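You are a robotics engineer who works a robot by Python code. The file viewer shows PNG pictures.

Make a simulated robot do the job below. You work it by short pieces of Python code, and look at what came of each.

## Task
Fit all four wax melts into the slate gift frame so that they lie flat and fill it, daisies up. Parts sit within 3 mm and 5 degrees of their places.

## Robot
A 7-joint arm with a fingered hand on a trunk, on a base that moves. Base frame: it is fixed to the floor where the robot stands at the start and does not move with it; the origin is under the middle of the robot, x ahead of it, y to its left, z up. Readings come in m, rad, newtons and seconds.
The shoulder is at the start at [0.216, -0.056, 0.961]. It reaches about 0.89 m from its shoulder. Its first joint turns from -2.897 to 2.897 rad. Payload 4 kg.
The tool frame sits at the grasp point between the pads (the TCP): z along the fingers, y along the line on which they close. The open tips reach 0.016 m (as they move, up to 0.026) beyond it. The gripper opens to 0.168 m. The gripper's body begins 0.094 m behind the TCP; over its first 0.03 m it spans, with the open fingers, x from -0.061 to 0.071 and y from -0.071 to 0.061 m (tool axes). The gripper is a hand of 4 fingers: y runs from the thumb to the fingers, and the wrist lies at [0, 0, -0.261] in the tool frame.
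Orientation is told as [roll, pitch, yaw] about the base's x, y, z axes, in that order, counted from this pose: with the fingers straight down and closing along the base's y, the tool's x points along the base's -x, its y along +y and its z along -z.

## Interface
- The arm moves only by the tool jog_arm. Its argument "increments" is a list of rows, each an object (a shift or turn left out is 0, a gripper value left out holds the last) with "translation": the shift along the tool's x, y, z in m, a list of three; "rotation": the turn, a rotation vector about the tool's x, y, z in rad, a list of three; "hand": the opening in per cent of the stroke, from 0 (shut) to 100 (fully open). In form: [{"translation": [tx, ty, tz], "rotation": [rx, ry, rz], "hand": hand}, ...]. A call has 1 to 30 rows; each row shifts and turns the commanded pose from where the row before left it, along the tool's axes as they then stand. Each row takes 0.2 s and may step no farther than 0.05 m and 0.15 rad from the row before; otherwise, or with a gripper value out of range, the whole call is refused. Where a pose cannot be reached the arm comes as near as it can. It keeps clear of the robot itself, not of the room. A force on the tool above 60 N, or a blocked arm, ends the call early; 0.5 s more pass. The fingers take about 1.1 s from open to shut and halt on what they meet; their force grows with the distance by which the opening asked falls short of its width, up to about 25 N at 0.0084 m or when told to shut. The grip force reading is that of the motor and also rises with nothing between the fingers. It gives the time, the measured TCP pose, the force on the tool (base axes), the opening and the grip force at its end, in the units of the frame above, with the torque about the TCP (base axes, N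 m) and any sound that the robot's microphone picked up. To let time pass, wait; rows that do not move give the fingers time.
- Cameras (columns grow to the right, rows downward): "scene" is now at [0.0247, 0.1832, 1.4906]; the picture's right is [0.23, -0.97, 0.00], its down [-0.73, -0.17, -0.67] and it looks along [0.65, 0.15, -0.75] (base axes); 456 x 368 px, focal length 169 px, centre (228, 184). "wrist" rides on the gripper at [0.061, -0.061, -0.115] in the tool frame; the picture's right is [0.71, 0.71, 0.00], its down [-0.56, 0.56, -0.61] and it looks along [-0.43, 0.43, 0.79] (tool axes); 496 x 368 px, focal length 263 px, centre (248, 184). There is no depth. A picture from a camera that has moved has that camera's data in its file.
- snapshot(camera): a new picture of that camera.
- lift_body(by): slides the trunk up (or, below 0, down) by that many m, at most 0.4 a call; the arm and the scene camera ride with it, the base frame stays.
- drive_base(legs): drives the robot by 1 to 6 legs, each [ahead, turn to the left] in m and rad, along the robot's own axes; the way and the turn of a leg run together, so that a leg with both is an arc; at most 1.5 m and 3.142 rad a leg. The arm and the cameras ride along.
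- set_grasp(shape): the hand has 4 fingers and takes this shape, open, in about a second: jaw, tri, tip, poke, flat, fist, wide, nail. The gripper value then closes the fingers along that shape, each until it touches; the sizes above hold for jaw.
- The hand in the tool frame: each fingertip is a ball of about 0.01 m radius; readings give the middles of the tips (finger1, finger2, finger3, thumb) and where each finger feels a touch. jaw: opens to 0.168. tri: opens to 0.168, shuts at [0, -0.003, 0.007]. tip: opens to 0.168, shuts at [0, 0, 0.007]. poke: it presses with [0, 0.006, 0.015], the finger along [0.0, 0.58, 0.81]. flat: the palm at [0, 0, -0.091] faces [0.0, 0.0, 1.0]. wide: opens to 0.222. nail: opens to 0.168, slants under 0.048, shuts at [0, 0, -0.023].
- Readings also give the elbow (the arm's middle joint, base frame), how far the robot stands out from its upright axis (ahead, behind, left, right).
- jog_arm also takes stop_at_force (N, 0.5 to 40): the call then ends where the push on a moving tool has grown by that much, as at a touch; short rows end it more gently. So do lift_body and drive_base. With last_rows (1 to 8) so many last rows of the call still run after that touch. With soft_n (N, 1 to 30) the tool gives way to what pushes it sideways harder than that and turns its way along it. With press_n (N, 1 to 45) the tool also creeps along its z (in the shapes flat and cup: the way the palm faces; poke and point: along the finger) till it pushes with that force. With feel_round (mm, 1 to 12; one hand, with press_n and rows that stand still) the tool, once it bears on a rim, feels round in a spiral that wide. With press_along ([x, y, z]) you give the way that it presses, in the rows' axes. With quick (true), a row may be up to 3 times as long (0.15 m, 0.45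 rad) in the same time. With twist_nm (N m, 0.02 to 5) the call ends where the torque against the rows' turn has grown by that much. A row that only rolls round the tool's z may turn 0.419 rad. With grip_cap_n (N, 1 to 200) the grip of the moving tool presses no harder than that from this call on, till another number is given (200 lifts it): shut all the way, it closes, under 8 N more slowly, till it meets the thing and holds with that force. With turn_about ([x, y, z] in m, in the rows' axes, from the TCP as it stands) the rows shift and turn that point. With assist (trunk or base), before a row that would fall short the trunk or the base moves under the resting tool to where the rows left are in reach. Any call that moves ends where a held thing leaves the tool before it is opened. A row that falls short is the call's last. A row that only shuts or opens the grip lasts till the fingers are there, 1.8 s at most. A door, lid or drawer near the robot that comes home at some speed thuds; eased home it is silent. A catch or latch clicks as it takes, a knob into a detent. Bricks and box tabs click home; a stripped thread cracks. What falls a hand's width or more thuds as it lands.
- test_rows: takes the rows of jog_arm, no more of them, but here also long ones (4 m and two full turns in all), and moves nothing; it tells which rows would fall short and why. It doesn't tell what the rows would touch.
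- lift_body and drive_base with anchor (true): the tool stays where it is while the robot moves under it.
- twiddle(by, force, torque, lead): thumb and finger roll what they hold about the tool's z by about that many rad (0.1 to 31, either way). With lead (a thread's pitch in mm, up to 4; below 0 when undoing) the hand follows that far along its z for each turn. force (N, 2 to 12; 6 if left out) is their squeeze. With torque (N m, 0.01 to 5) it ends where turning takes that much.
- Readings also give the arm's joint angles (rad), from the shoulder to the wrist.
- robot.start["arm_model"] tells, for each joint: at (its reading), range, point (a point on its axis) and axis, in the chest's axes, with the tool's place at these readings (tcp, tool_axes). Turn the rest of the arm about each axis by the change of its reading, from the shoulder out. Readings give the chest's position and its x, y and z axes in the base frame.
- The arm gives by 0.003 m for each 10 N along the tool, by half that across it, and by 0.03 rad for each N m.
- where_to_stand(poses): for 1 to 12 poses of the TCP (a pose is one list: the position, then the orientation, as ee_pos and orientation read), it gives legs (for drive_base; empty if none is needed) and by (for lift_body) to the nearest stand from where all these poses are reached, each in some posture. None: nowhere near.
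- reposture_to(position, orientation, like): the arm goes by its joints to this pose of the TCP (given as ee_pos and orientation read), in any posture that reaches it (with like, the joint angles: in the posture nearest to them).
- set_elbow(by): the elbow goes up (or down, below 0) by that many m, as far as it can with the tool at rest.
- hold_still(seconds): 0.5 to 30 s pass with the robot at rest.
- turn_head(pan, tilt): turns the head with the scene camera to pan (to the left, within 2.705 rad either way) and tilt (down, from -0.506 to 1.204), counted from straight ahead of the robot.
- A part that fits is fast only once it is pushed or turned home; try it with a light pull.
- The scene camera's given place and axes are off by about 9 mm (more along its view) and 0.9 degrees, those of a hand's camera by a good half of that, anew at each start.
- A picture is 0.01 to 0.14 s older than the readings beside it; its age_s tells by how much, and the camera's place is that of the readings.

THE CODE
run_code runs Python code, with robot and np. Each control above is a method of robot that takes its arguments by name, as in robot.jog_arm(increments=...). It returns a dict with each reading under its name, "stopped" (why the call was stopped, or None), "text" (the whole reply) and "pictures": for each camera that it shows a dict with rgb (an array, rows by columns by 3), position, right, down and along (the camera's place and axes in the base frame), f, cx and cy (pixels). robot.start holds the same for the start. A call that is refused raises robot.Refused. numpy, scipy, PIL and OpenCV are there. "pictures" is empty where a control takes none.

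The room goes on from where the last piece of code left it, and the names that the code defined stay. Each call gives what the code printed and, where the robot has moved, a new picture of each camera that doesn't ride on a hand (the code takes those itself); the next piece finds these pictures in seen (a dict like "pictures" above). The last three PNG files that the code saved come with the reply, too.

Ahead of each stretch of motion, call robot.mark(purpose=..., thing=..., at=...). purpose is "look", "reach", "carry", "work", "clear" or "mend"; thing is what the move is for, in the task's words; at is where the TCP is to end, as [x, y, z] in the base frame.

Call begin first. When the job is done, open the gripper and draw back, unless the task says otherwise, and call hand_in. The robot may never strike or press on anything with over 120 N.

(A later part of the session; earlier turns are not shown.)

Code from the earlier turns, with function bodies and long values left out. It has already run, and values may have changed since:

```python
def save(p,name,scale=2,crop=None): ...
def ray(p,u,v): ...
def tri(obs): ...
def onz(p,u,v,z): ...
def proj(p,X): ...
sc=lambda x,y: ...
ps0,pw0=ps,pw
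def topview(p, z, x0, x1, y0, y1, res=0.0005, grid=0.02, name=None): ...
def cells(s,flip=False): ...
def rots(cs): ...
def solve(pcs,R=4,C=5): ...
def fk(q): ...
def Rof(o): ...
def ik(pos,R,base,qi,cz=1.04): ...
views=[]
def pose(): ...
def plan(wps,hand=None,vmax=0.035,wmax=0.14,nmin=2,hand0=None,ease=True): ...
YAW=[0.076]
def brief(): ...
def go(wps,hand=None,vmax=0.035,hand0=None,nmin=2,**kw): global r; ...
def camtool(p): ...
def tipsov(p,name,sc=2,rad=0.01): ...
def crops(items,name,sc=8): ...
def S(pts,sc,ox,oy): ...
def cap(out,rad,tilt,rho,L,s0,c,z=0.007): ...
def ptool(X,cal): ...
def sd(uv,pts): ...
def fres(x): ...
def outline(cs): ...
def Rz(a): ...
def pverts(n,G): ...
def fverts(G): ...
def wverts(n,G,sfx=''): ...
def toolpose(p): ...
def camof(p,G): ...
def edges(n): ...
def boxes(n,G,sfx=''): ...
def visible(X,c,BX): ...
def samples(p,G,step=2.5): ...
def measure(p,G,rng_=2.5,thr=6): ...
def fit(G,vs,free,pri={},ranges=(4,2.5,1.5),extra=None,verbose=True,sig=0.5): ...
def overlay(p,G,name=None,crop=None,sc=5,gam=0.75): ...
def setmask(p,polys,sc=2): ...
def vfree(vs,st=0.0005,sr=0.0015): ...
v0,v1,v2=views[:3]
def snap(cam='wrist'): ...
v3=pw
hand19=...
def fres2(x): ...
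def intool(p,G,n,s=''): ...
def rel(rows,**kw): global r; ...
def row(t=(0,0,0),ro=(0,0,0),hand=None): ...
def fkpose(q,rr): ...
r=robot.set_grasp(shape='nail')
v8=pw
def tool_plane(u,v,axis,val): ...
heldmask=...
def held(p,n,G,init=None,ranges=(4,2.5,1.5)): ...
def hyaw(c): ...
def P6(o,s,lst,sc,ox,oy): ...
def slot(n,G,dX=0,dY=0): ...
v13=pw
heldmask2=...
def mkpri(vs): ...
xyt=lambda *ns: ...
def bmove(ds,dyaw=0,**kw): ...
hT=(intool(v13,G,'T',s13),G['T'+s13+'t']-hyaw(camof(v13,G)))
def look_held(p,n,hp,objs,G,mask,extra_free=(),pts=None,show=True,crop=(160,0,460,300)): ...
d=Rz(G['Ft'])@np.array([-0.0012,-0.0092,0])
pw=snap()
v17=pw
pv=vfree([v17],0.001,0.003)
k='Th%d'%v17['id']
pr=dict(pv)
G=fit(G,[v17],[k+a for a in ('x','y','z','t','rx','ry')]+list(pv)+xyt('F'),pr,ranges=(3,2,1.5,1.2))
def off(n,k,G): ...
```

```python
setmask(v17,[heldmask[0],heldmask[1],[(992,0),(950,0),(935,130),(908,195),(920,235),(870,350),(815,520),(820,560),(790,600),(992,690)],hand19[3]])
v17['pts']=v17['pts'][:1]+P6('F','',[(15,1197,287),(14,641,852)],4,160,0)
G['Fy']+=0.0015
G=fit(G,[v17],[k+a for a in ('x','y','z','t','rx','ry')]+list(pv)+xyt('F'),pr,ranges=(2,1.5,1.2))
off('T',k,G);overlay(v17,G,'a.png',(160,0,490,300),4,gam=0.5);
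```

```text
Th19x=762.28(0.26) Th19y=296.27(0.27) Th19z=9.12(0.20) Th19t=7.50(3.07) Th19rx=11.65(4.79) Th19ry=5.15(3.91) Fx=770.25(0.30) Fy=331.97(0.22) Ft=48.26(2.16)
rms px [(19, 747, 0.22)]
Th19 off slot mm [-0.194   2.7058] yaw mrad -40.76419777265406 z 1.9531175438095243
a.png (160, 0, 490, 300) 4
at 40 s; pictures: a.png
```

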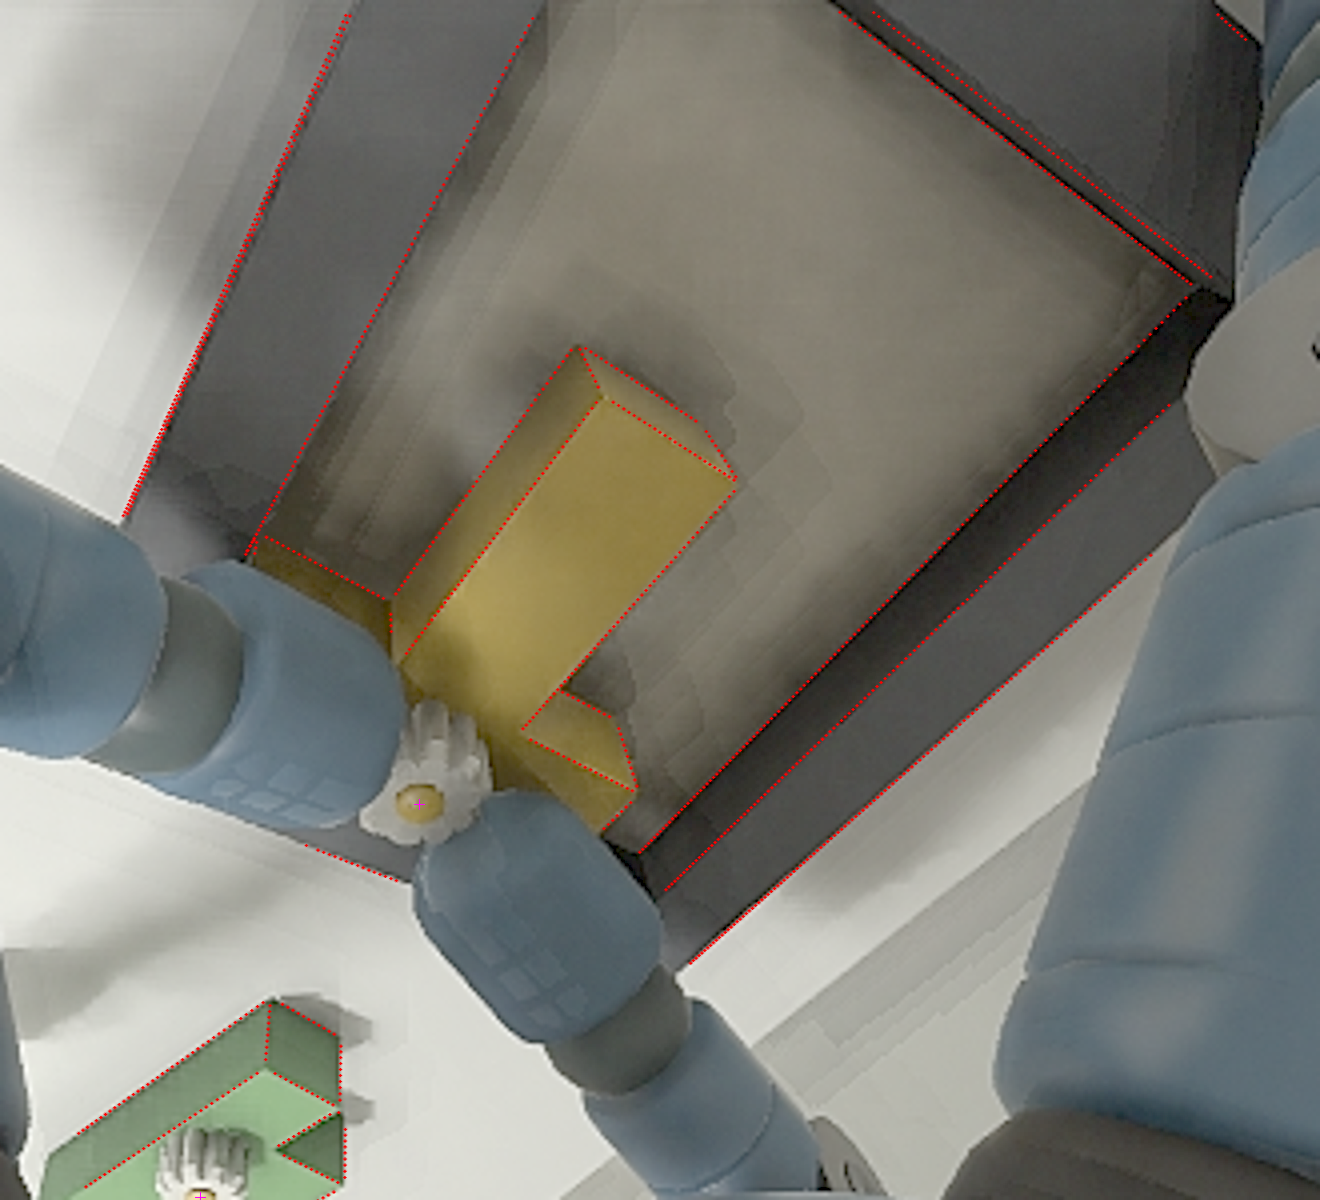

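```python
R=Rof(r['orientation']);d=Rz(G['Ft'])@np.array([0.0002,-0.0037,0.0003])
rel([row(hand=7.9),row(R.T@d/2,(0,0,-0.02)),row(R.T@d/2,(0,0,-0.02))],grip_cap_n=2)
pw=snap();v18=pw
def refit_held(p,n,hp,objs,G,mask,pts,movable,ranges=(2.5,1.5,1.2),crop=(160,0,490,300),name='a.png',zs=0.0007):
    """camera from static things + readings; frame and listed things may have moved"""
    setmask(p,mask);p['objs']=list(objs);pv=vfree([p],0.001,0.003)
    G,fr=held(p,n,G,hp);s='h%d'%p['id'];k=n+s
    p['pts']=[(n,s,*a) for a in pts]
    pr=dict(pv);pr.update({k+'rx':(0,.01),k+'ry':(0,.01),k+'z':(G[k+'z'],zs)})
    for m in movable: pr.update({m+'x':(G[m+'x'],.002),m+'y':(G[m+'y'],.002),m+'t':(G[m+'t'],.02)})
    G=fit(G,[p],fr+list(pv)+xyt(*movable),pr,ranges=ranges)
    off(n,k,G);c=camof(p,G);print('in tool',intool(p,G,n,s),G[k+'t']-hyaw(c),'e',c['e'],'dv',[round(float(G[a])*1000,1) for a in pv])
    overlay(p,G,name,crop,4,gam=0.5);return G,k
mask3=[heldmask[0],heldmask[1],[(992,0),(935,0),(920,130),(895,195),(905,235),(860,350),(812,520),(815,560),(790,600),(992,690)],hand19[3]]
G,k=refit_held(v18,'T',([0.002,0.0002,-0.011],1.825),[('F',''),('Y','')],G,mask3,[],['F'])
```

```text
time: 41.4
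ee_pos: [0.7626, 0.2895, 0.8911]
orientation: [0.002, 0.001, -1.774]
wrist_force: [0.7, 1.0, 0.7]
wrist_torque: [0.01, -0.01, -0.02]
finger_gap: 0.0145
finger_force: 0.0
shape: nail
fingertips: [[0.1172, -0.0001, -0.007], [-0.0002, 0.0167, -0.0239], [-0.1104, 0.0003, -0.0024], [0.0003, -0.016, -0.0235]]
touch: [[0.1075, 0.0022, -0.0077], [0.002, 0.0082, -0.0231], -, [0.0027, -0.0084, -0.0208]]
joint angles: [0.264, -0.478, 0.634, 1.337, 0.002, 1.168, 0.492]
elbow: [0.4942, 0.2106, 1.2253]
joints allow a turn about the tool's z of: [2.618, -3.491]
trunk travel left (down, up): [-0.524, 0.066]
robot x, y, heading: [0.101, 0.1829, 0.074]
stands out: [0.759, 0.263, 0.267, 0.267]
chest position: [0.0966, 0.184, 1.0404]
chest axes: [[0.9973, 0.0738, -0.0001], [-0.0738, 0.9973, -0.0003], [0.0, 0.0003, 1.0]]
head pan, tilt: [0.234, 0.843]
Th20x=762.89(0.26) Th20y=292.88(0.27) Th20z=9.59(0.23) Th20t=41.94(3.69) Th20rx=30.83(6.69) Th20ry=4.59(4.31) Fx=770.17(0.30) Fy=332.10(0.22) Ft=51.50(2.21)
rms px [(20, 643, 0.16)]
Th20 off slot mm [ 0.2081 -0.8176] yaw mrad -9.55502801415182 z 2.4256364346003
in tool [ 0.0031  0.0003 -0.0113] 1.8165464726435019 e [0.7621 0.2899 0.8911] dv [-0.7, -0.3, -0.1, -1.4, -2.5, -0.6]
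a.png (160, 0, 490, 300) 4
at 41 s; pictures: scene, a.png
```

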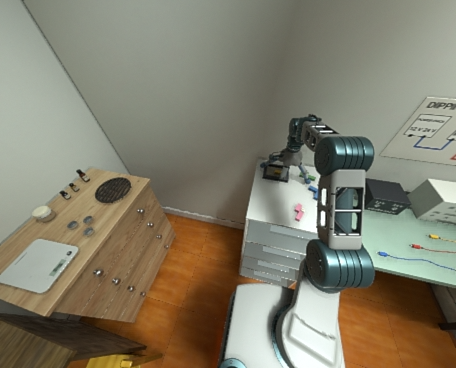

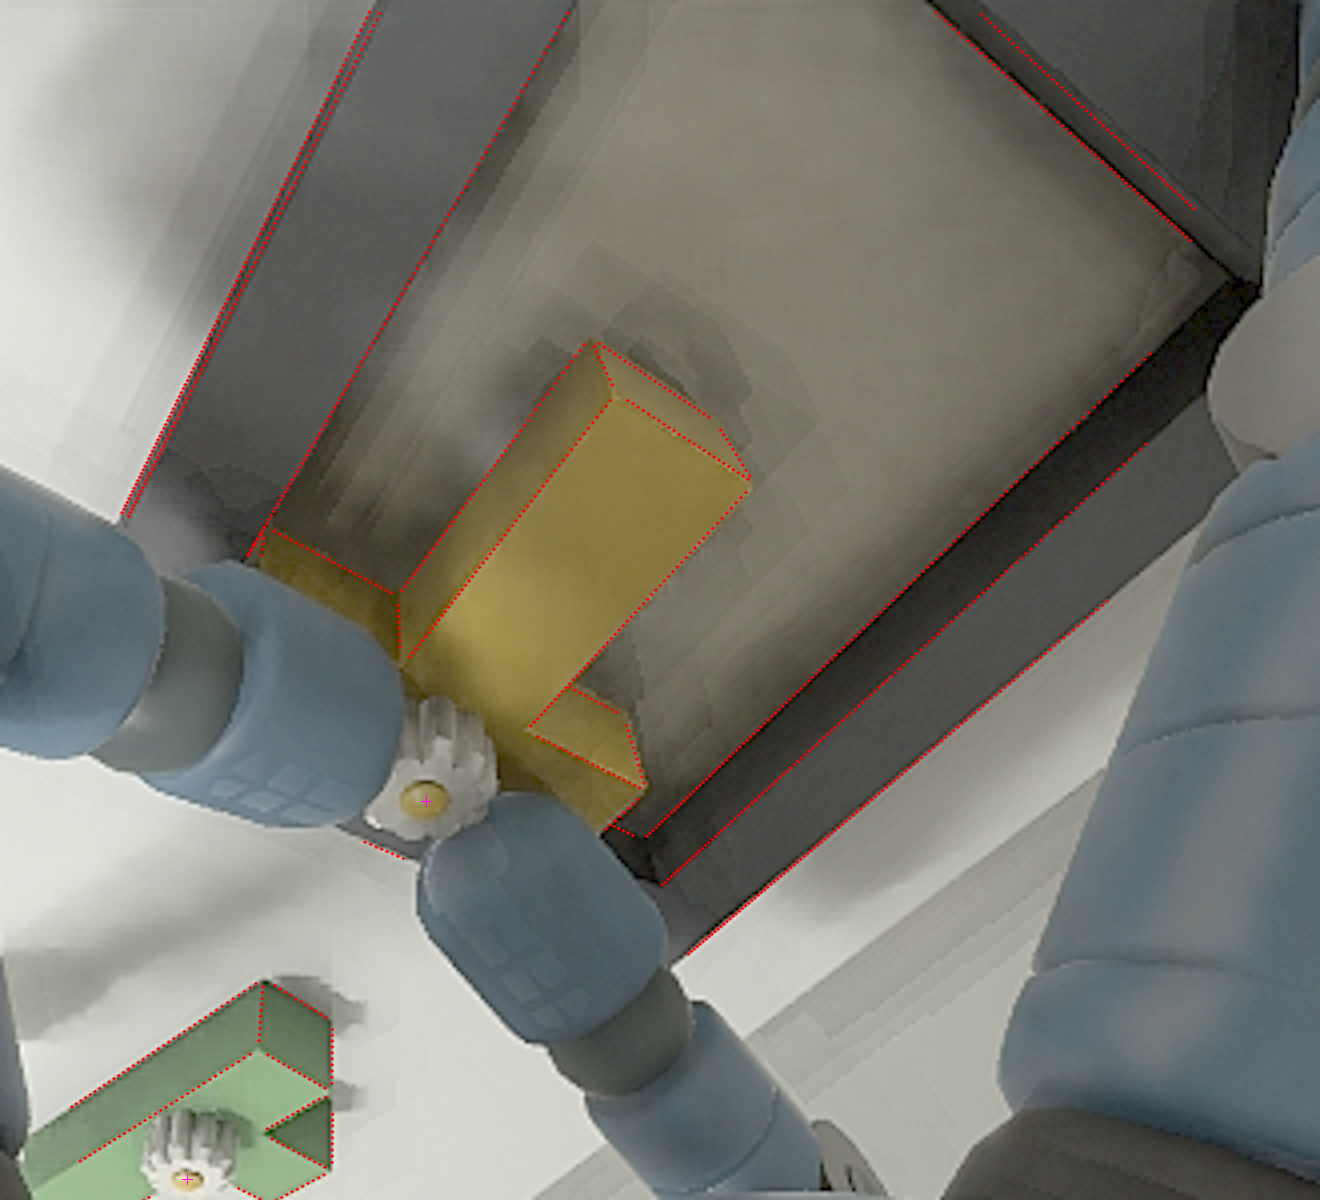

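```python
crops([(v3,(215,180,305,300)),(v8,(210,195,290,300))],'a.png',8)
crops([(v0,(225,120,350,250))],'b.png',8)
crops([(v13,(165,270,300,345))],'c.png',8)
```

```text
at 41 s; pictures: a.png, b.png, c.png
```

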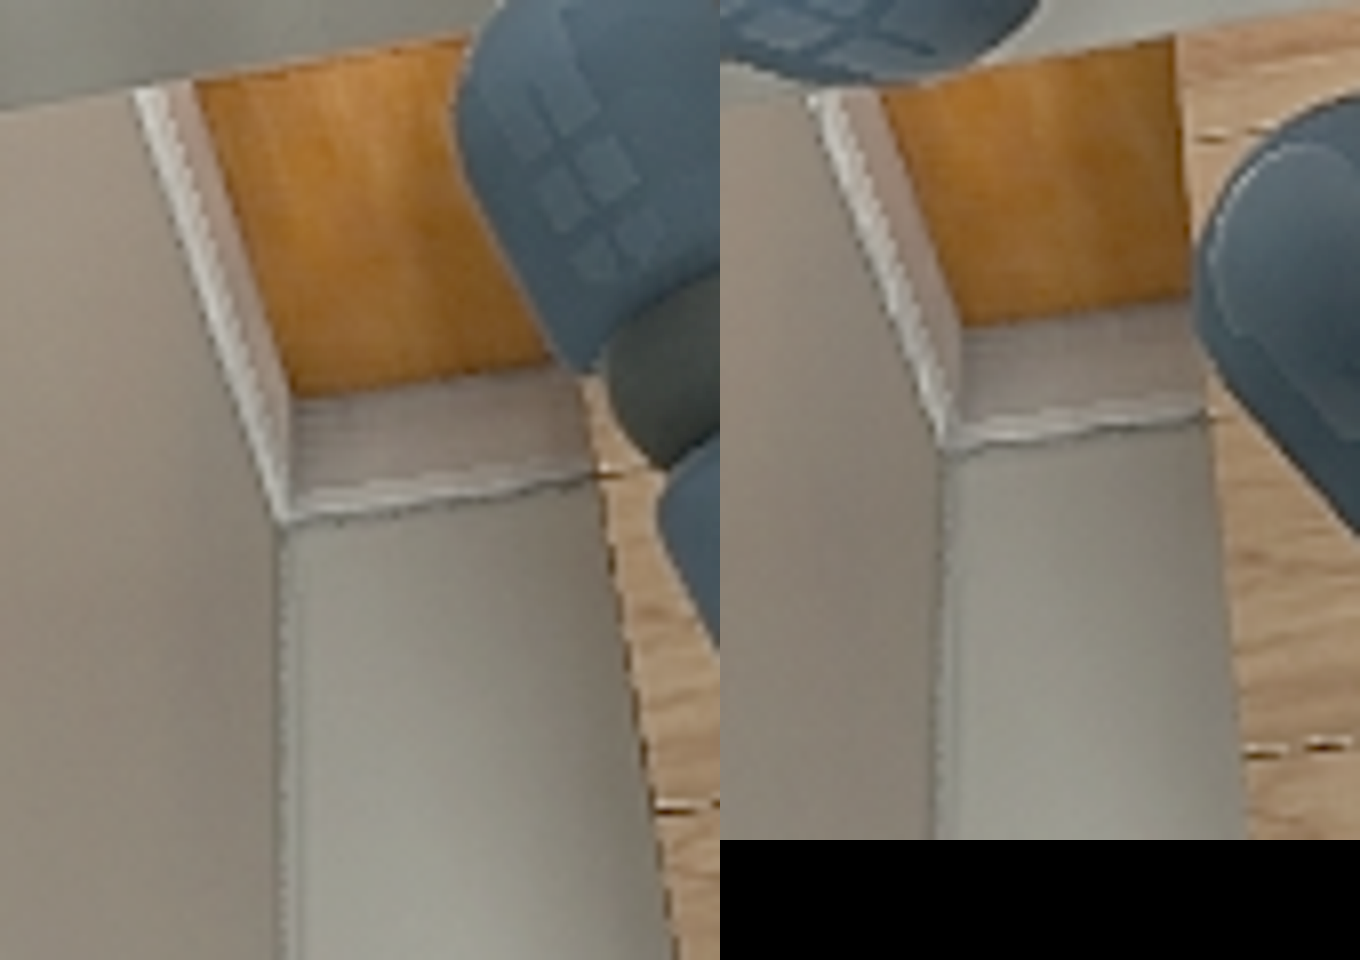

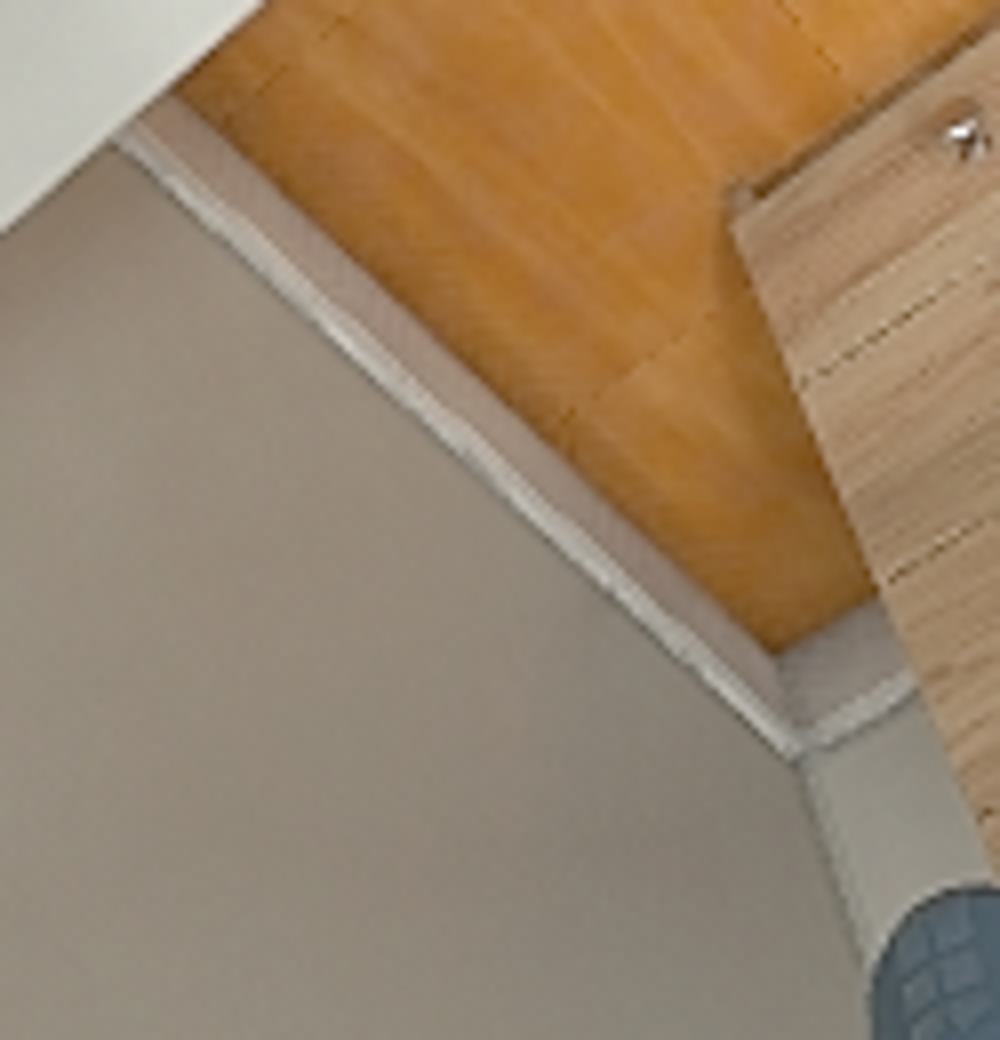

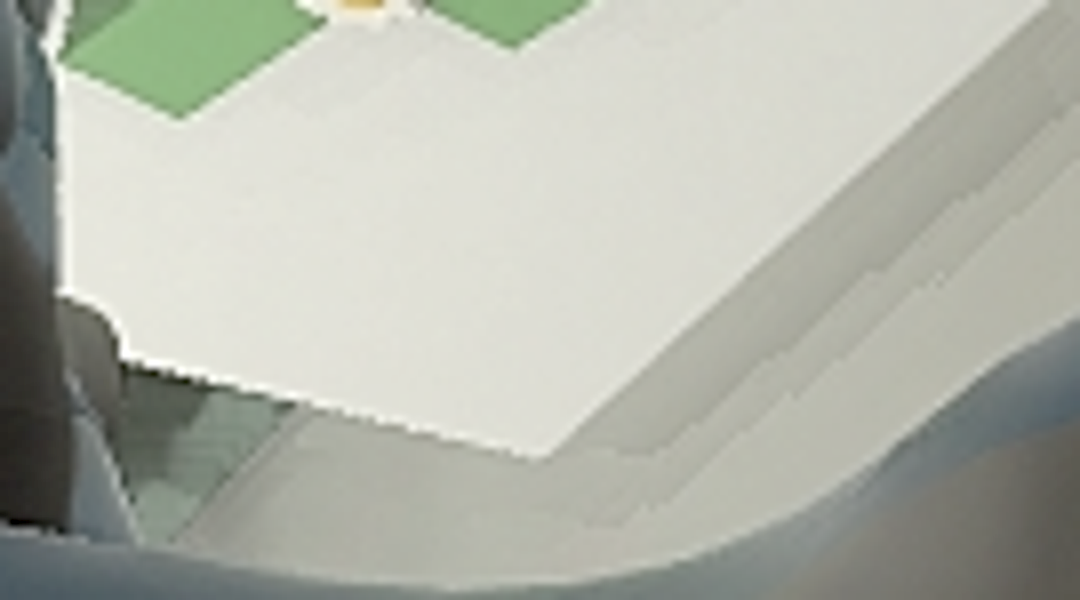

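```python
c0,c3,c8,c13=[camof(p,G) for p in (v0,v3,v8,v13)]
A=lambda u,v:(215+u/8,180+v/8);B=lambda u,v:(210+(u-720)/8,195+v/8);C=lambda u,v:(225+u/8,120+v/8)
print('floor corner',tri([(c3,*A(292,399)),(c8,*B(962,328)),(c0,*C(775,655))]))
top,_=tri([(c3,*A(280,526)),(c8,*B(942,452)),(c0,*C(798,762))]);print('wall corner',top,_)
th_=0.056;n_=np.array([np.cos(th_),np.sin(th_),0])
at=lambda X,y:round(float(X[0]+(X[1]-y)*np.tan(th_)),4)
for nm,c,pp in (('v0',c0,[C(177,92),C(775,655)]),('v3',c3,[A(192,84),A(292,399)]),('v8',c8,[B(880,90),B(962,328)])):
    print(nm,'skirting foot',[(onz(c,*q,0)[:2].round(3),at(onz(c,*q,0),0.4)) for q in pp])
for nm,c,pp in (('v0',c0,[C(112,142),C(798,762)]),('v3',c3,[A(132,93),A(280,526)]),('v8',c8,[B(808,100),B(942,452)])):
    print(nm,'wall',[(onz(c,*q,0.08)[:2].round(3),at(onz(c,*q,0.08),0.4)) for q in pp])
bl=onz(c3,84/2,446/2,G['z']);br=onz(c13,165+543/8,270+460/8,G['z']);fl=onz(c8,796/2,352/2,G['z']);print(bl,br,fl,np.arctan2(br[0]-bl[0],bl[1]-br[1]),np.arctan2(bl[1]-fl[1],bl[0]-fl[0]))
```

```text
floor corner (array([ 0.8118,  1.4723, -0.0269]), [0.0020871535181046876, 0.0024529019313299133, 0.003043244186011353])
wall corner [0.8241 1.4795 0.0837] [0.0014043318291140096, 0.001565032529142484, 0.002937518778463365]
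v0 skirting foot [(array([0.844, 0.755]), 0.8634), (array([0.801, 1.444]), 0.8599)]
v3 skirting foot [(array([0.827, 1.136]), 0.8684), (array([0.81 , 1.442]), 0.868)]
v8 skirting foot [(array([0.818, 1.202]), 0.8632), (array([0.806, 1.446]), 0.8648)]
v0 wall [(array([0.871, 0.724]), 0.889), (array([0.823, 1.481]), 0.8831)]
v3 wall [(array([0.85 , 1.072]), 0.8873), (array([0.826, 1.486]), 0.8867)]
v8 wall [(array([0.846, 1.132]), 0.8866), (array([0.827, 1.485]), 0.8874)]
[0.8602 0.4362 0.8774] [0.8821 0.054  0.8774] [0.474  0.4143 0.8774] 0.05727375649435683 0.05665321621563083
at 41 s; pictures: none, as the robot has not moved
```

```python
robot.mark(purpose='clear',thing='yellow wax melt',at=[0.763,0.29,0.92])
rel([row((0,0,-0.0008),hand=15)],grip_cap_n=5)
YAW[0]=-1.774
p0=np.array(r['ee_pos'])
robot.mark(purpose='reach',thing='green wax melt',at=[G['Yx'],G['Yy'],0.883])
go([(p0+[0,0,0.018],-1.774),([0.768,0.265,0.936],-1.88),([G['Yx']-0.002,G['Yy']+0.008,0.925],-2.16),([G['Yx'],G['Yy'],0.897],-2.18)],vmax=0.02)
pw=snap();save(pw,'w.png',2);v19=pw
```

```text
time: 42.3
ee_pos: [0.7631, 0.2897, 0.8914]
orientation: [0.002, 0.002, -1.772]
wrist_force: [0.7, 3.3, 0.8]
wrist_torque: [0.09, -0.01, 0.04]
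finger_gap: 0.0249
finger_force: 0.0
shape: nail
fingertips: [[0.1172, -0.0001, -0.007], [-0.0004, 0.0215, -0.0236], [-0.1104, 0.0003, -0.0024], [0.0004, -0.0206, -0.0239]]
touch: [[0.1077, 0.0021, -0.0075], -, -, -]
joint angles: [0.265, -0.476, 0.635, 1.335, -0.003, 1.168, 0.492]
elbow: [0.4942, 0.2106, 1.2253]
joints allow a turn about the tool's z of: [2.618, -3.491]
trunk travel left (down, up): [-0.524, 0.066]
robot x, y, heading: [0.1009, 0.1829, 0.076]
stands out: [0.764, 0.263, 0.267, 0.267]
chest position: [0.0966, 0.1841, 1.0404]
chest axes: [[0.9972, 0.0742, 0.0], [-0.0742, 0.9972, -0.0004], [0.0, 0.0004, 1.0]]
head pan, tilt: [0.234, 0.843]
time: 44.5
ee_pos: [0.7861, 0.1864, 0.8982]
orientation: [-0.005, -0.003, -2.18]
wrist_force: [-0.6, 0.3, -0.5]
wrist_torque: [-0.02, 0.01, 0.03]
finger_gap: 0.0251
finger_force: 0.0
shape: nail
fingertips: [[0.1247, 0.0001, -0.0118], [0.0007, 0.0221, -0.0229], [-0.1237, -0.0002, -0.0133], [0.0, -0.0222, -0.0236]]
joint angles: [0.309, -0.312, 0.665, 1.262, 0.003, 1.218, 0.684]
elbow: [0.5071, 0.1653, 1.2225]
joints allow a turn about the tool's z of: [2.443, -3.665]
trunk travel left (down, up): [-0.524, 0.066]
robot x, y, heading: [0.1009, 0.1829, 0.074]
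stands out: [0.782, 0.263, 0.267, 0.267]
chest position: [0.0967, 0.1838, 1.0404]
chest axes: [[0.9973, 0.0741, -0.0001], [-0.0741, 0.9973, -0.0001], [0.0001, 0.0001, 1.0]]
head pan, tilt: [0.234, 0.843]
at 45 s; pictures: scene, w.png
```

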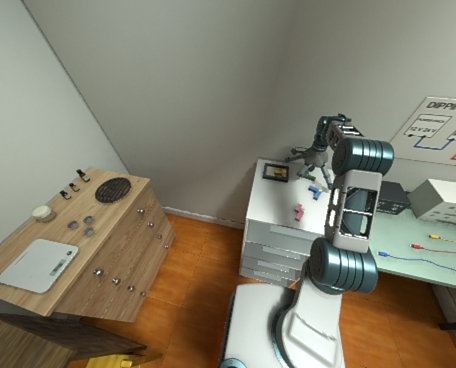

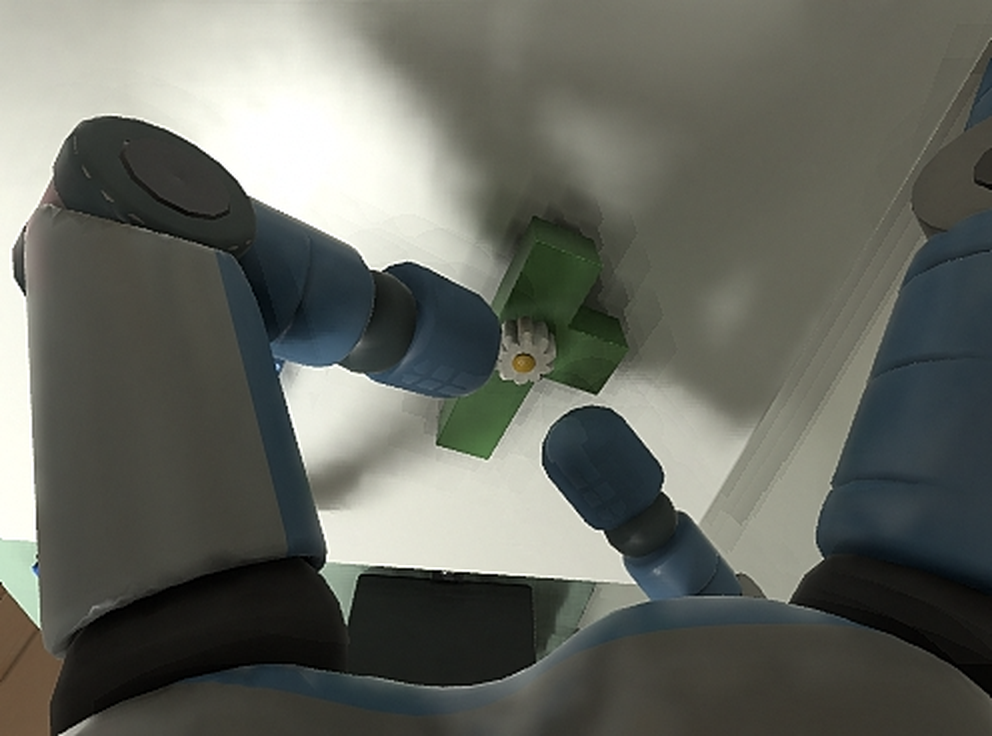

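```python
openmask=[[(0,736),(40,650),(12,255),(55,170),(70,125),(120,113),(200,138),(255,200),(345,242),(375,270),(408,258),(475,288),(505,330),(495,380),(455,402),(375,380),(340,368),(282,370),(330,555),(350,660),(345,736)],
 [(538,455),(555,415),(598,402),(668,470),(680,510),(765,595),(640,600),(600,535)],[(992,40),(965,125),(910,180),(920,235),(870,350),(815,520),(820,560),(790,600),(992,690)],hand19[3]]
def look_pick(p,n,G,daisy,crop=(190,70,360,260)):
    setmask(p,openmask);p['objs']=[(n,'')];p['pts']=[(n,'',-1,daisy[0]/2,daisy[1]/2)]
    pv=vfree([p],0.0007,0.002);pr=dict(pv);pr.update({n+'x':(G[n+'x'],.003),n+'y':(G[n+'y'],.003),n+'t':(G[n+'t'],.03)})
    G=fit(G,[p],xyt(n),pr,ranges=(0,),verbose=False)
    G=fit(G,[p],xyt(n)+list(pv),pr,ranges=(2.5,1.5,1.2));c=camof(p,G)
    t=intool(p,G,n);print('in tool',t,'rel yaw',G[n+'t']-hyaw(c),'e',c['e'],[round(float(G[a])*1000,1) for a in pv]);overlay(p,G,'a.png',crop,5,gam=0.6);return G,t
G,t=look_pick(v19,'Y',G,(523,363))
ps=snap('scene');crops([(ps,(250,135,345,230))],'b.png',10)
```

```text
Yx=786.40(0.68) Yy=188.37(0.69) Yt=-215.67(2.49)
rms px [(21, 157, 0.18)]
in tool [ 0.0014 -0.0002  0.0042] rel yaw 1.964226326747518 e [0.7858 0.1871 0.897 ] [-0.0, -0.0, -0.4, -0.3, -0.7, 0.0]
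a.png (190, 70, 360, 260) 5
at 45 s; pictures: a.png, b.png
```

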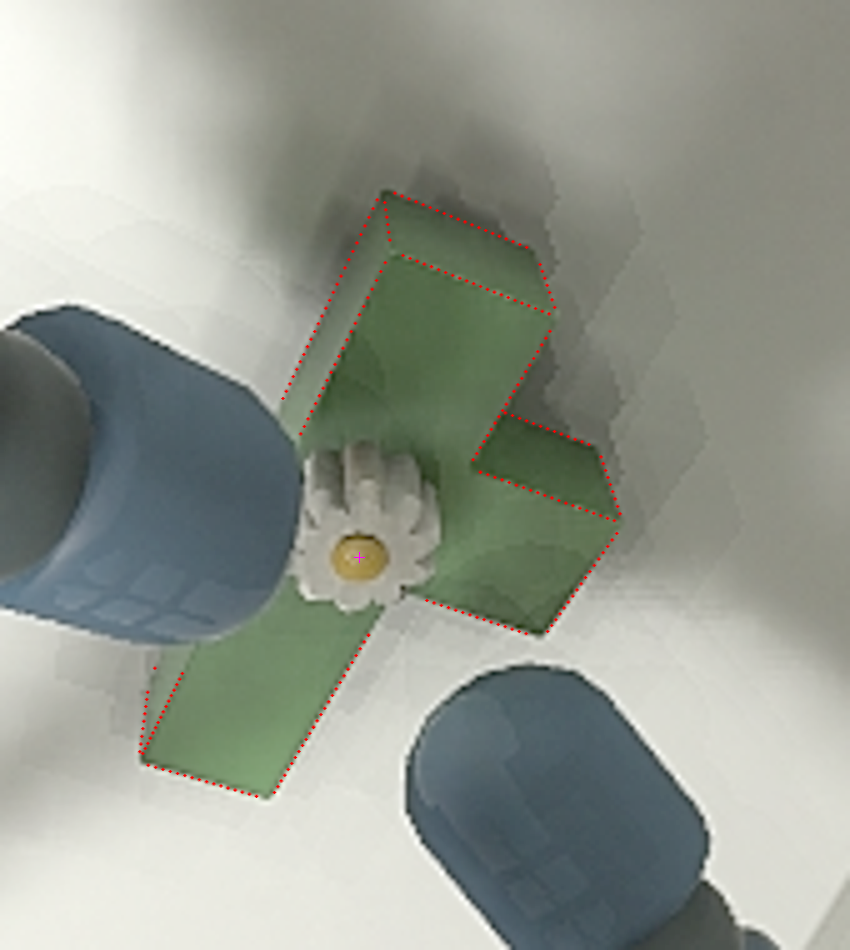

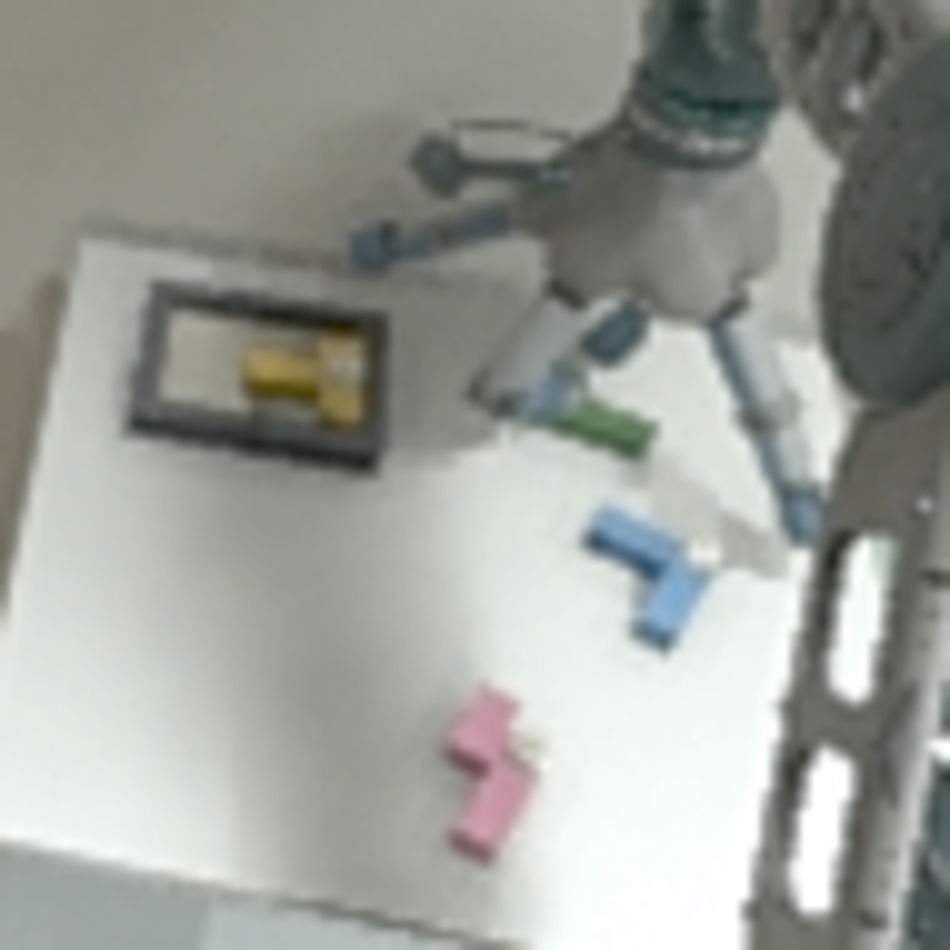

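```python
def touch_down(t):
    dz=t[2]+0.0103-0.004
    rel([row((t[0],t[1],dz/2)),row((0,0,dz/2))]+[row((0,0,0.0015))]*5,stop_at_force=2.5)
touch_down(t)
pw=snap();v20=pw
c=camof(v19,G);d=proj(camof(pw,G),wverts('Y',G)[-1])*2
setmask(pw,openmask);pw['objs']=[('Y','')];pv=vfree([pw],0.001,0.003);G=fit(G,[pw],list(pv),pv,ranges=(3,1.5));t=intool(pw,G,'Y');print(t)
if r['stopped'] and abs(t[0])<0.002 and abs(t[1])<0.003 and t[2]<-0.009:
    rel([row(hand=0)],grip_cap_n=6,press_n=3)
    pw=snap();v21=pw
    robot.mark(purpose='carry',thing='green wax melt',at=[*slot('Y',G),0.89])
    rel([row((0,0,-0.005)),row((0,0,-0.008)),row((0,0,-0.008))])
    pw=snap();v22=pw
    crops([(v21,(200,80,350,260)),(v22,(200,80,350,260))],'a.png',4)
```

```text
time: 46.7
ee_pos: [0.7848, 0.1872, 0.8822]
orientation: [-0.002, -0.004, -2.178]
wrist_force: [1.3, 0.2, 1.9]
wrist_torque: [-0.04, -0.03, -0.01]
finger_gap: 0.0264
finger_force: 0.2
shape: nail
fingertips: [[0.1247, 0.0001, -0.0118], [-0.0001, 0.0217, -0.0241], [-0.1237, -0.0002, -0.0133], [0.0, -0.0222, -0.0236]]
touch: [-, [0.0033, 0.0166, -0.0144], -, -]
joint angles: [0.309, -0.318, 0.681, 1.292, 0.003, 1.175, 0.686]
elbow: [0.5069, 0.1673, 1.221]
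joints allow a turn about the tool's z of: [2.443, -3.665]
trunk travel left (down, up): [-0.524, 0.066]
robot x, y, heading: [0.1009, 0.1829, 0.074]
stands out: [0.781, 0.263, 0.267, 0.267]
chest position: [0.0965, 0.1838, 1.0404]
chest axes: [[0.9973, 0.0741, 0.0001], [-0.0741, 0.9973, -0.0001], [-0.0001, 0.0001, 1.0]]
head pan, tilt: [0.234, 0.843]
stopped in row 7: the force on the tool changed by as much as was asked; the commanded pose now lies on the row's line, as far along as the tool got

rms px [(22, 166, 0.19)]
[ 0.0007  0.0011 -0.0109]
time: 48.2
ee_pos: [0.7847, 0.1874, 0.8822]
orientation: [-0.002, -0.002, -2.178]
wrist_force: [0.7, -0.2, 5.0]
wrist_torque: [0.0, -0.02, 0.02]
finger_gap: 0.0127
finger_force: 5.9
shape: nail
fingertips: [[0.1166, 0.0003, -0.0053], [0.0, 0.0161, -0.0236], [-0.115, -0.0002, -0.0054], [-0.0003, -0.0152, -0.0234]]
touch: [[0.1159, -0.0005, 0.0018], [0.0024, 0.0084, -0.023], [-0.1154, 0.0003, 0.0019], [0.0007, -0.007, -0.0226]]
joint angles: [0.309, -0.316, 0.681, 1.293, 0.002, 1.171, 0.688]
elbow: [0.5069, 0.1673, 1.221]
joints allow a turn about the tool's z of: [2.443, -3.665]
trunk travel left (down, up): [-0.524, 0.066]
robot x, y, heading: [0.1009, 0.1829, 0.074]
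stands out: [0.776, 0.263, 0.267, 0.267]
chest position: [0.0963, 0.1837, 1.0405]
chest axes: [[0.9973, 0.074, 0.0003], [-0.074, 0.9973, 0.0], [-0.0003, 0.0, 1.0]]
head pan, tilt: [0.234, 0.843]
time: 49.3
ee_pos: [0.7851, 0.1893, 0.902]
orientation: [-0.003, -0.004, -2.178]
wrist_force: [-0.8, 0.6, -0.4]
wrist_torque: [0.0, 0.0, -0.01]
finger_gap: 0.0127
finger_force: 5.9
shape: nail
fingertips: [[0.105, 0.0002, 0.0023], [0.0, 0.0161, -0.0236], [-0.0991, -0.0005, 0.0034], [-0.0003, -0.0152, -0.0234]]
touch: [-, [0.0021, 0.009, -0.0231], -, [0.0023, -0.0071, -0.0221]]
joint angles: [0.3, -0.307, 0.656, 1.262, 0.003, 1.229, 0.684]
elbow: [0.5062, 0.1649, 1.227]
joints allow a turn about the tool's z of: [2.443, -3.665]
trunk travel left (down, up): [-0.524, 0.066]
robot x, y, heading: [0.1009, 0.1829, 0.074]
stands out: [0.769, 0.263, 0.267, 0.267]
chest position: [0.0967, 0.1837, 1.0404]
chest axes: [[0.9973, 0.074, -0.0002], [-0.074, 0.9973, 0.0], [0.0002, 0.0, 1.0]]
head pan, tilt: [0.234, 0.843]
at 49 s; pictures: scene, a.png
```

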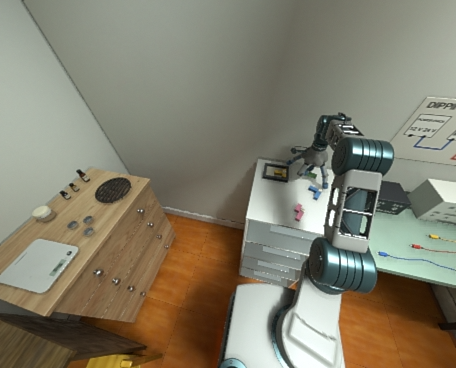

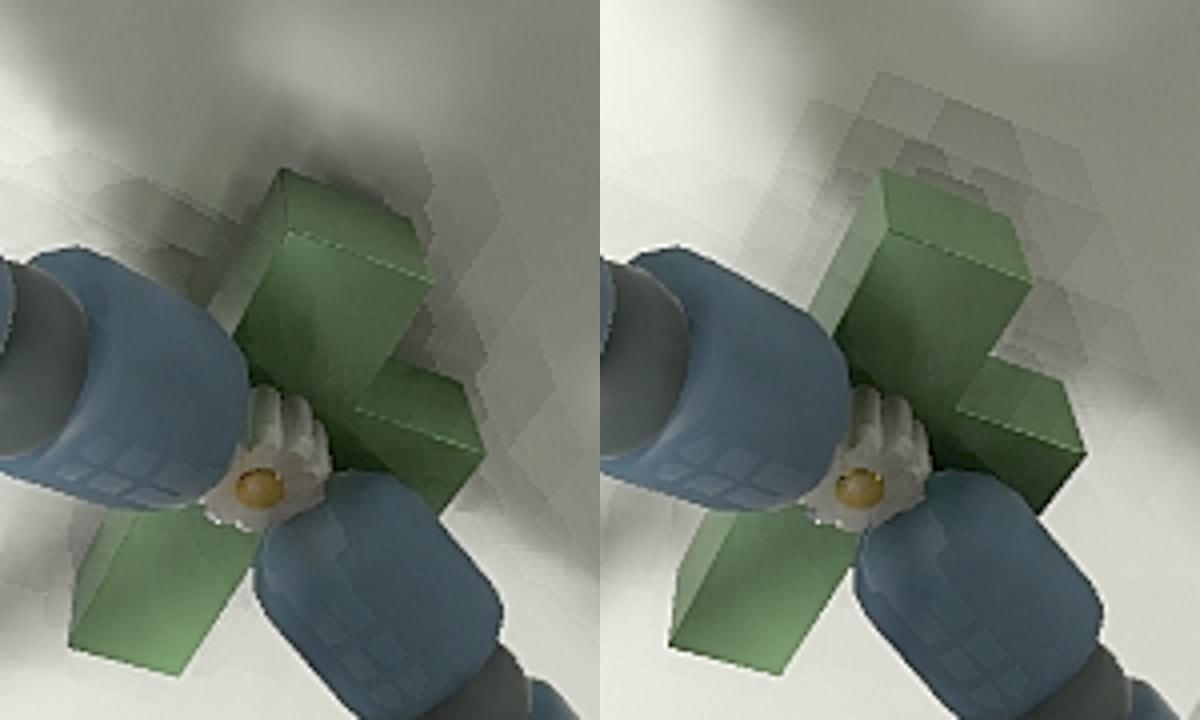

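```python
setmask(v21,heldmask);v21['objs']=[('Y','')];v21['pts']=[('Y','',-1,200+260/4,80+489/4)]
pv=vfree([v21],0.0005,0.002);G=fit(G,[v21],xyt('Y')+list(pv),pv,ranges=(2.5,1.5,1.2))
hY=(intool(v21,G,'Y'),G['Yt']-hyaw(camof(v21,G)));print(hY)
psi=G['Ft']-hY[1];tg=slot('Y',G)-(Rof([0,0,psi])@hY[0])[:2];print(psi,tg)
YAW[0]=-2.178
go([([0.784,0.193,0.928],-2.17),([0.765,0.27,0.945],-2.04),([tg[0]+0.001,tg[1]-0.008,0.934],psi),([tg[0],tg[1],0.911],psi)],vmax=0.022)
pw=snap();save(pw,'w.png',2);v23=pw
```

```text
Yx=786.81(0.50) Yy=188.39(0.51) Yt=-217.53(2.50)
rms px [(23, 146, 0.19)]
(array([ 0.0012,  0.0011, -0.0108]), np.float64(1.9604362015549988))
-1.908939007971478 [0.7393 0.3488]
time: 52.0
ee_pos: [0.7394, 0.3501, 0.9113]
orientation: [0.005, -0.005, -1.911]
wrist_force: [0.0, -0.2, -0.5]
wrist_torque: [0.0, -0.03, -0.02]
finger_gap: 0.0127
finger_force: 5.7
shape: nail
fingertips: [[0.0987, -0.0002, 0.0047], [0.0, 0.0161, -0.0236], [-0.0972, 0.0002, 0.0046], [-0.0003, -0.0152, -0.0234]]
touch: [-, [0.0019, 0.0094, -0.0235], -, [0.001, -0.0068, -0.0226]]
joint angles: [0.126, -0.442, 0.562, 1.386, 0.017, 1.192, 0.716]
elbow: [0.4813, 0.2465, 1.2408]
joints allow a turn about the tool's z of: [2.443, -3.84]
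trunk travel left (down, up): [-0.524, 0.066]
robot x, y, heading: [0.1009, 0.1829, 0.074]
stands out: [0.737, 0.263, 0.267, 0.267]
chest position: [0.0966, 0.1839, 1.0404]
chest axes: [[0.9973, 0.074, -0.0001], [-0.074, 0.9973, -0.0002], [0.0001, 0.0002, 1.0]]
head pan, tilt: [0.234, 0.843]
at 52 s; pictures: scene, w.png
```

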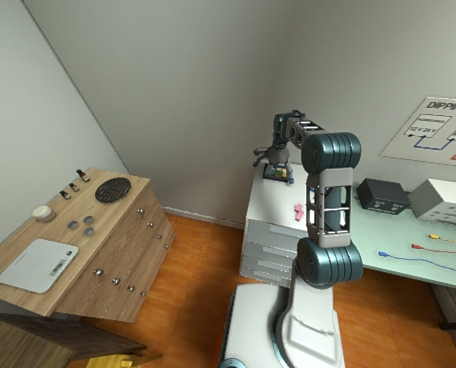

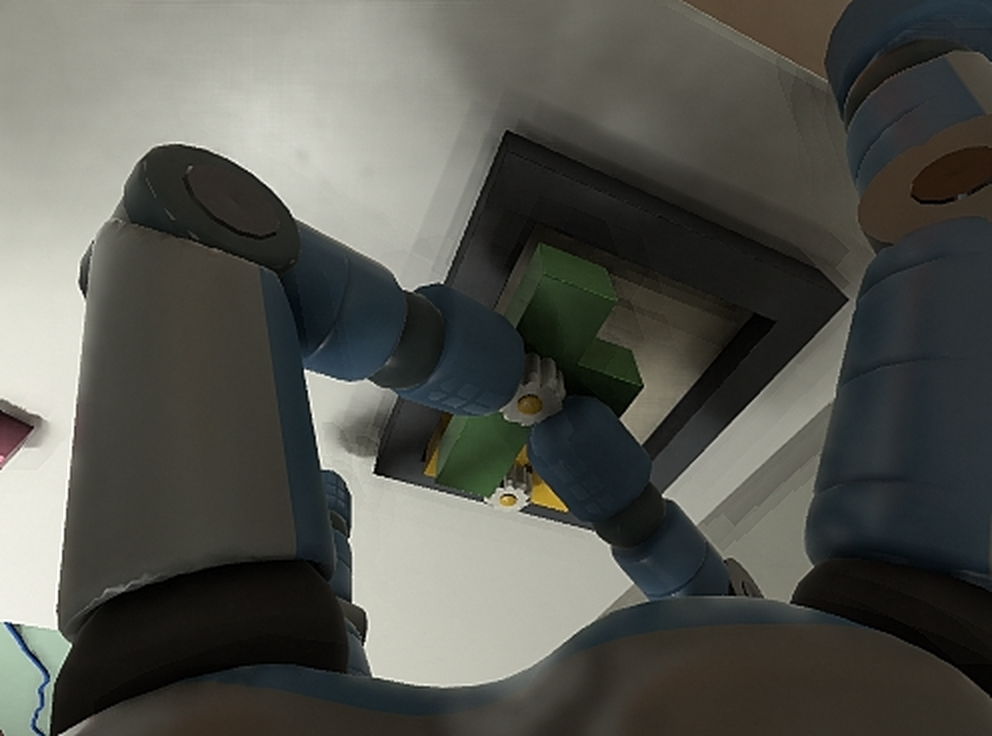

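```python
for a in 'xyt':G['T2'+a]=G['T'+a];G['Y0'+a]=G['Y'+a];G['F1'+a]=G['F'+a]
for p in views[:-1]+[pw0]:
    if 'objs' in p:
        mp={('T',''):('T','2'),('Y',''):('Y','0'),('F',''):('F','1')}
        p['objs']=[mp.get(o,o) for o in p['objs']];p['pts']=[(*mp.get(a[:2],a[:2]),*a[2:]) for a in p.get('pts',[])]
G['Tx'],G['Ty']=slot('T',G);G['Ty']-=0.0007;G['Tt']=G['Ft'];G['Tz']=G['ff']+0.001
mask4=[heldmask[0],heldmask[1],[(992,0),(845,0),(822,50),(828,100),(850,160),(856,220),(872,250),(803,520),(806,560),(785,600),(992,690)],hand19[3],[(320,465),(352,475),(372,680),(320,680)]]
setmask(v23,mask4);v23['objs']=[('F',''),('T','')]
G,fr=held(v23,'Y',G,hY)
overlay(v23,G,'a.png',(175,55,435,275),5,gam=0.5);
```

```text
a.png (175, 55, 435, 275) 5
at 52 s; pictures: a.png
```

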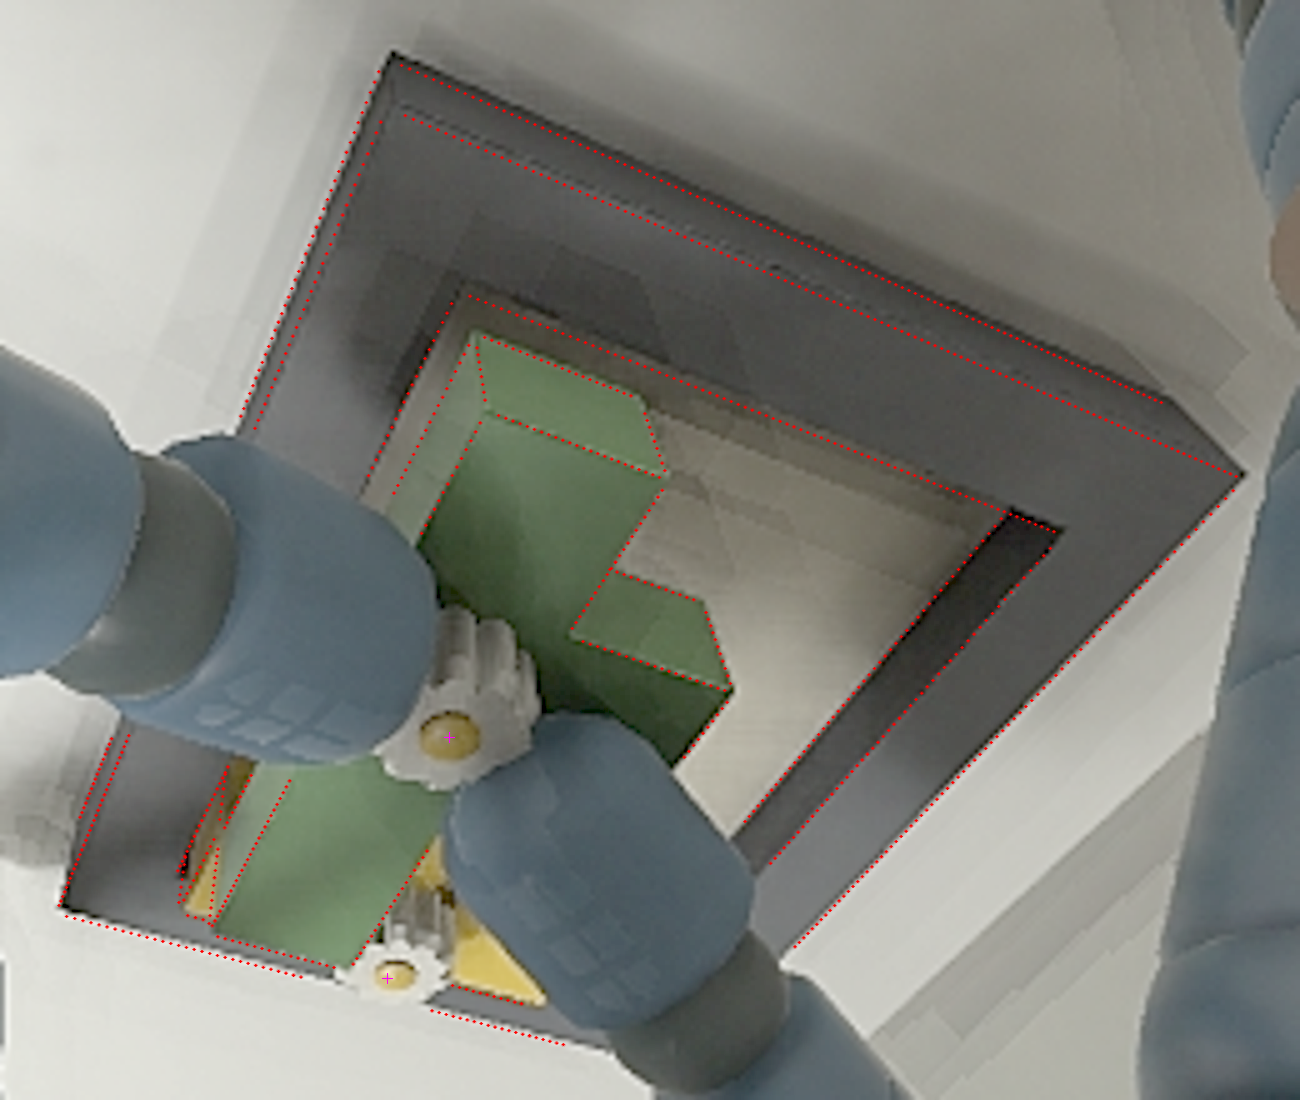

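```python
def refit2(p,n,G,movable,ranges=(2.5,1.5,1.2),crop=(175,55,435,275),name='a.png',zs=0.0005,sc=5,more={}):
    k=n+'h%d'%p['id'];pv=vfree([p],0.001,0.003);pr=dict(pv);fr=[]
    if n: pr.update({k+'rx':(0,.01),k+'ry':(0,.01),k+'z':(G[k+'z'],zs)});fr=[k+a for a in ('x','y','z','t','rx','ry')]
    for m in movable: pr.update({m+'x':(G[m+'x'],.002),m+'y':(G[m+'y'],.002),m+'t':(G[m+'t'],.02)})
    pr.update(more)
    G=fit(G,[p],fr+list(pv)+xyt(*movable)+list(more),pr,ranges=ranges)
    c=camof(p,G)
    for m in movable:
        if m!='F':off(m,m,G)
    e=None
    if n: e=off(n,k,G);print('in tool',intool(p,G,n,k[1:]),G[k+'t']-hyaw(c))
    print('e',c['e'],'dv',[round(float(G[a])*1000,1) for a in pv])
    overlay(p,G,name,crop,sc,gam=0.5);return G,k,e
v23['pts']=P6('Y','h%d'%v23['id'],[(-1,449,738)],5,175,55)+P6('T','',[(-1,394,977)],5,175,55)
G,k,e=refit2(v23,'Y',G,['F','T'])
```

```text
Yh25x=739.67(0.82) Yh25y=351.47(0.82) Yh25z=28.78(0.20) Yh25t=55.49(3.29) Yh25rx=8.94(2.82) Yh25ry=-5.01(3.78) Fx=770.17(0.82) Fy=332.79(0.82) Ft=49.37(3.02) Tx=763.18(0.83) Ty=293.52(0.83) Tt=49.32(8.70)
rms px [(25, 570, 0.18)]
T off slot mm [ 0.5774 -0.891 ] yaw mrad -0.047926562033097364 z 0.9999999999999991
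Yh25 off slot mm [-1.0524  1.176 ] yaw mrad 6.125228119182681 z 21.621252218749852
in tool [ 0.0014  0.0008 -0.0112] 1.9678482767478598
e [0.7386 0.3503 0.9104] dv [-0.1, -0.3, -0.2, -0.4, -5.2, -0.1]
a.png (175, 55, 435, 275) 5
at 52 s; pictures: a.png
```

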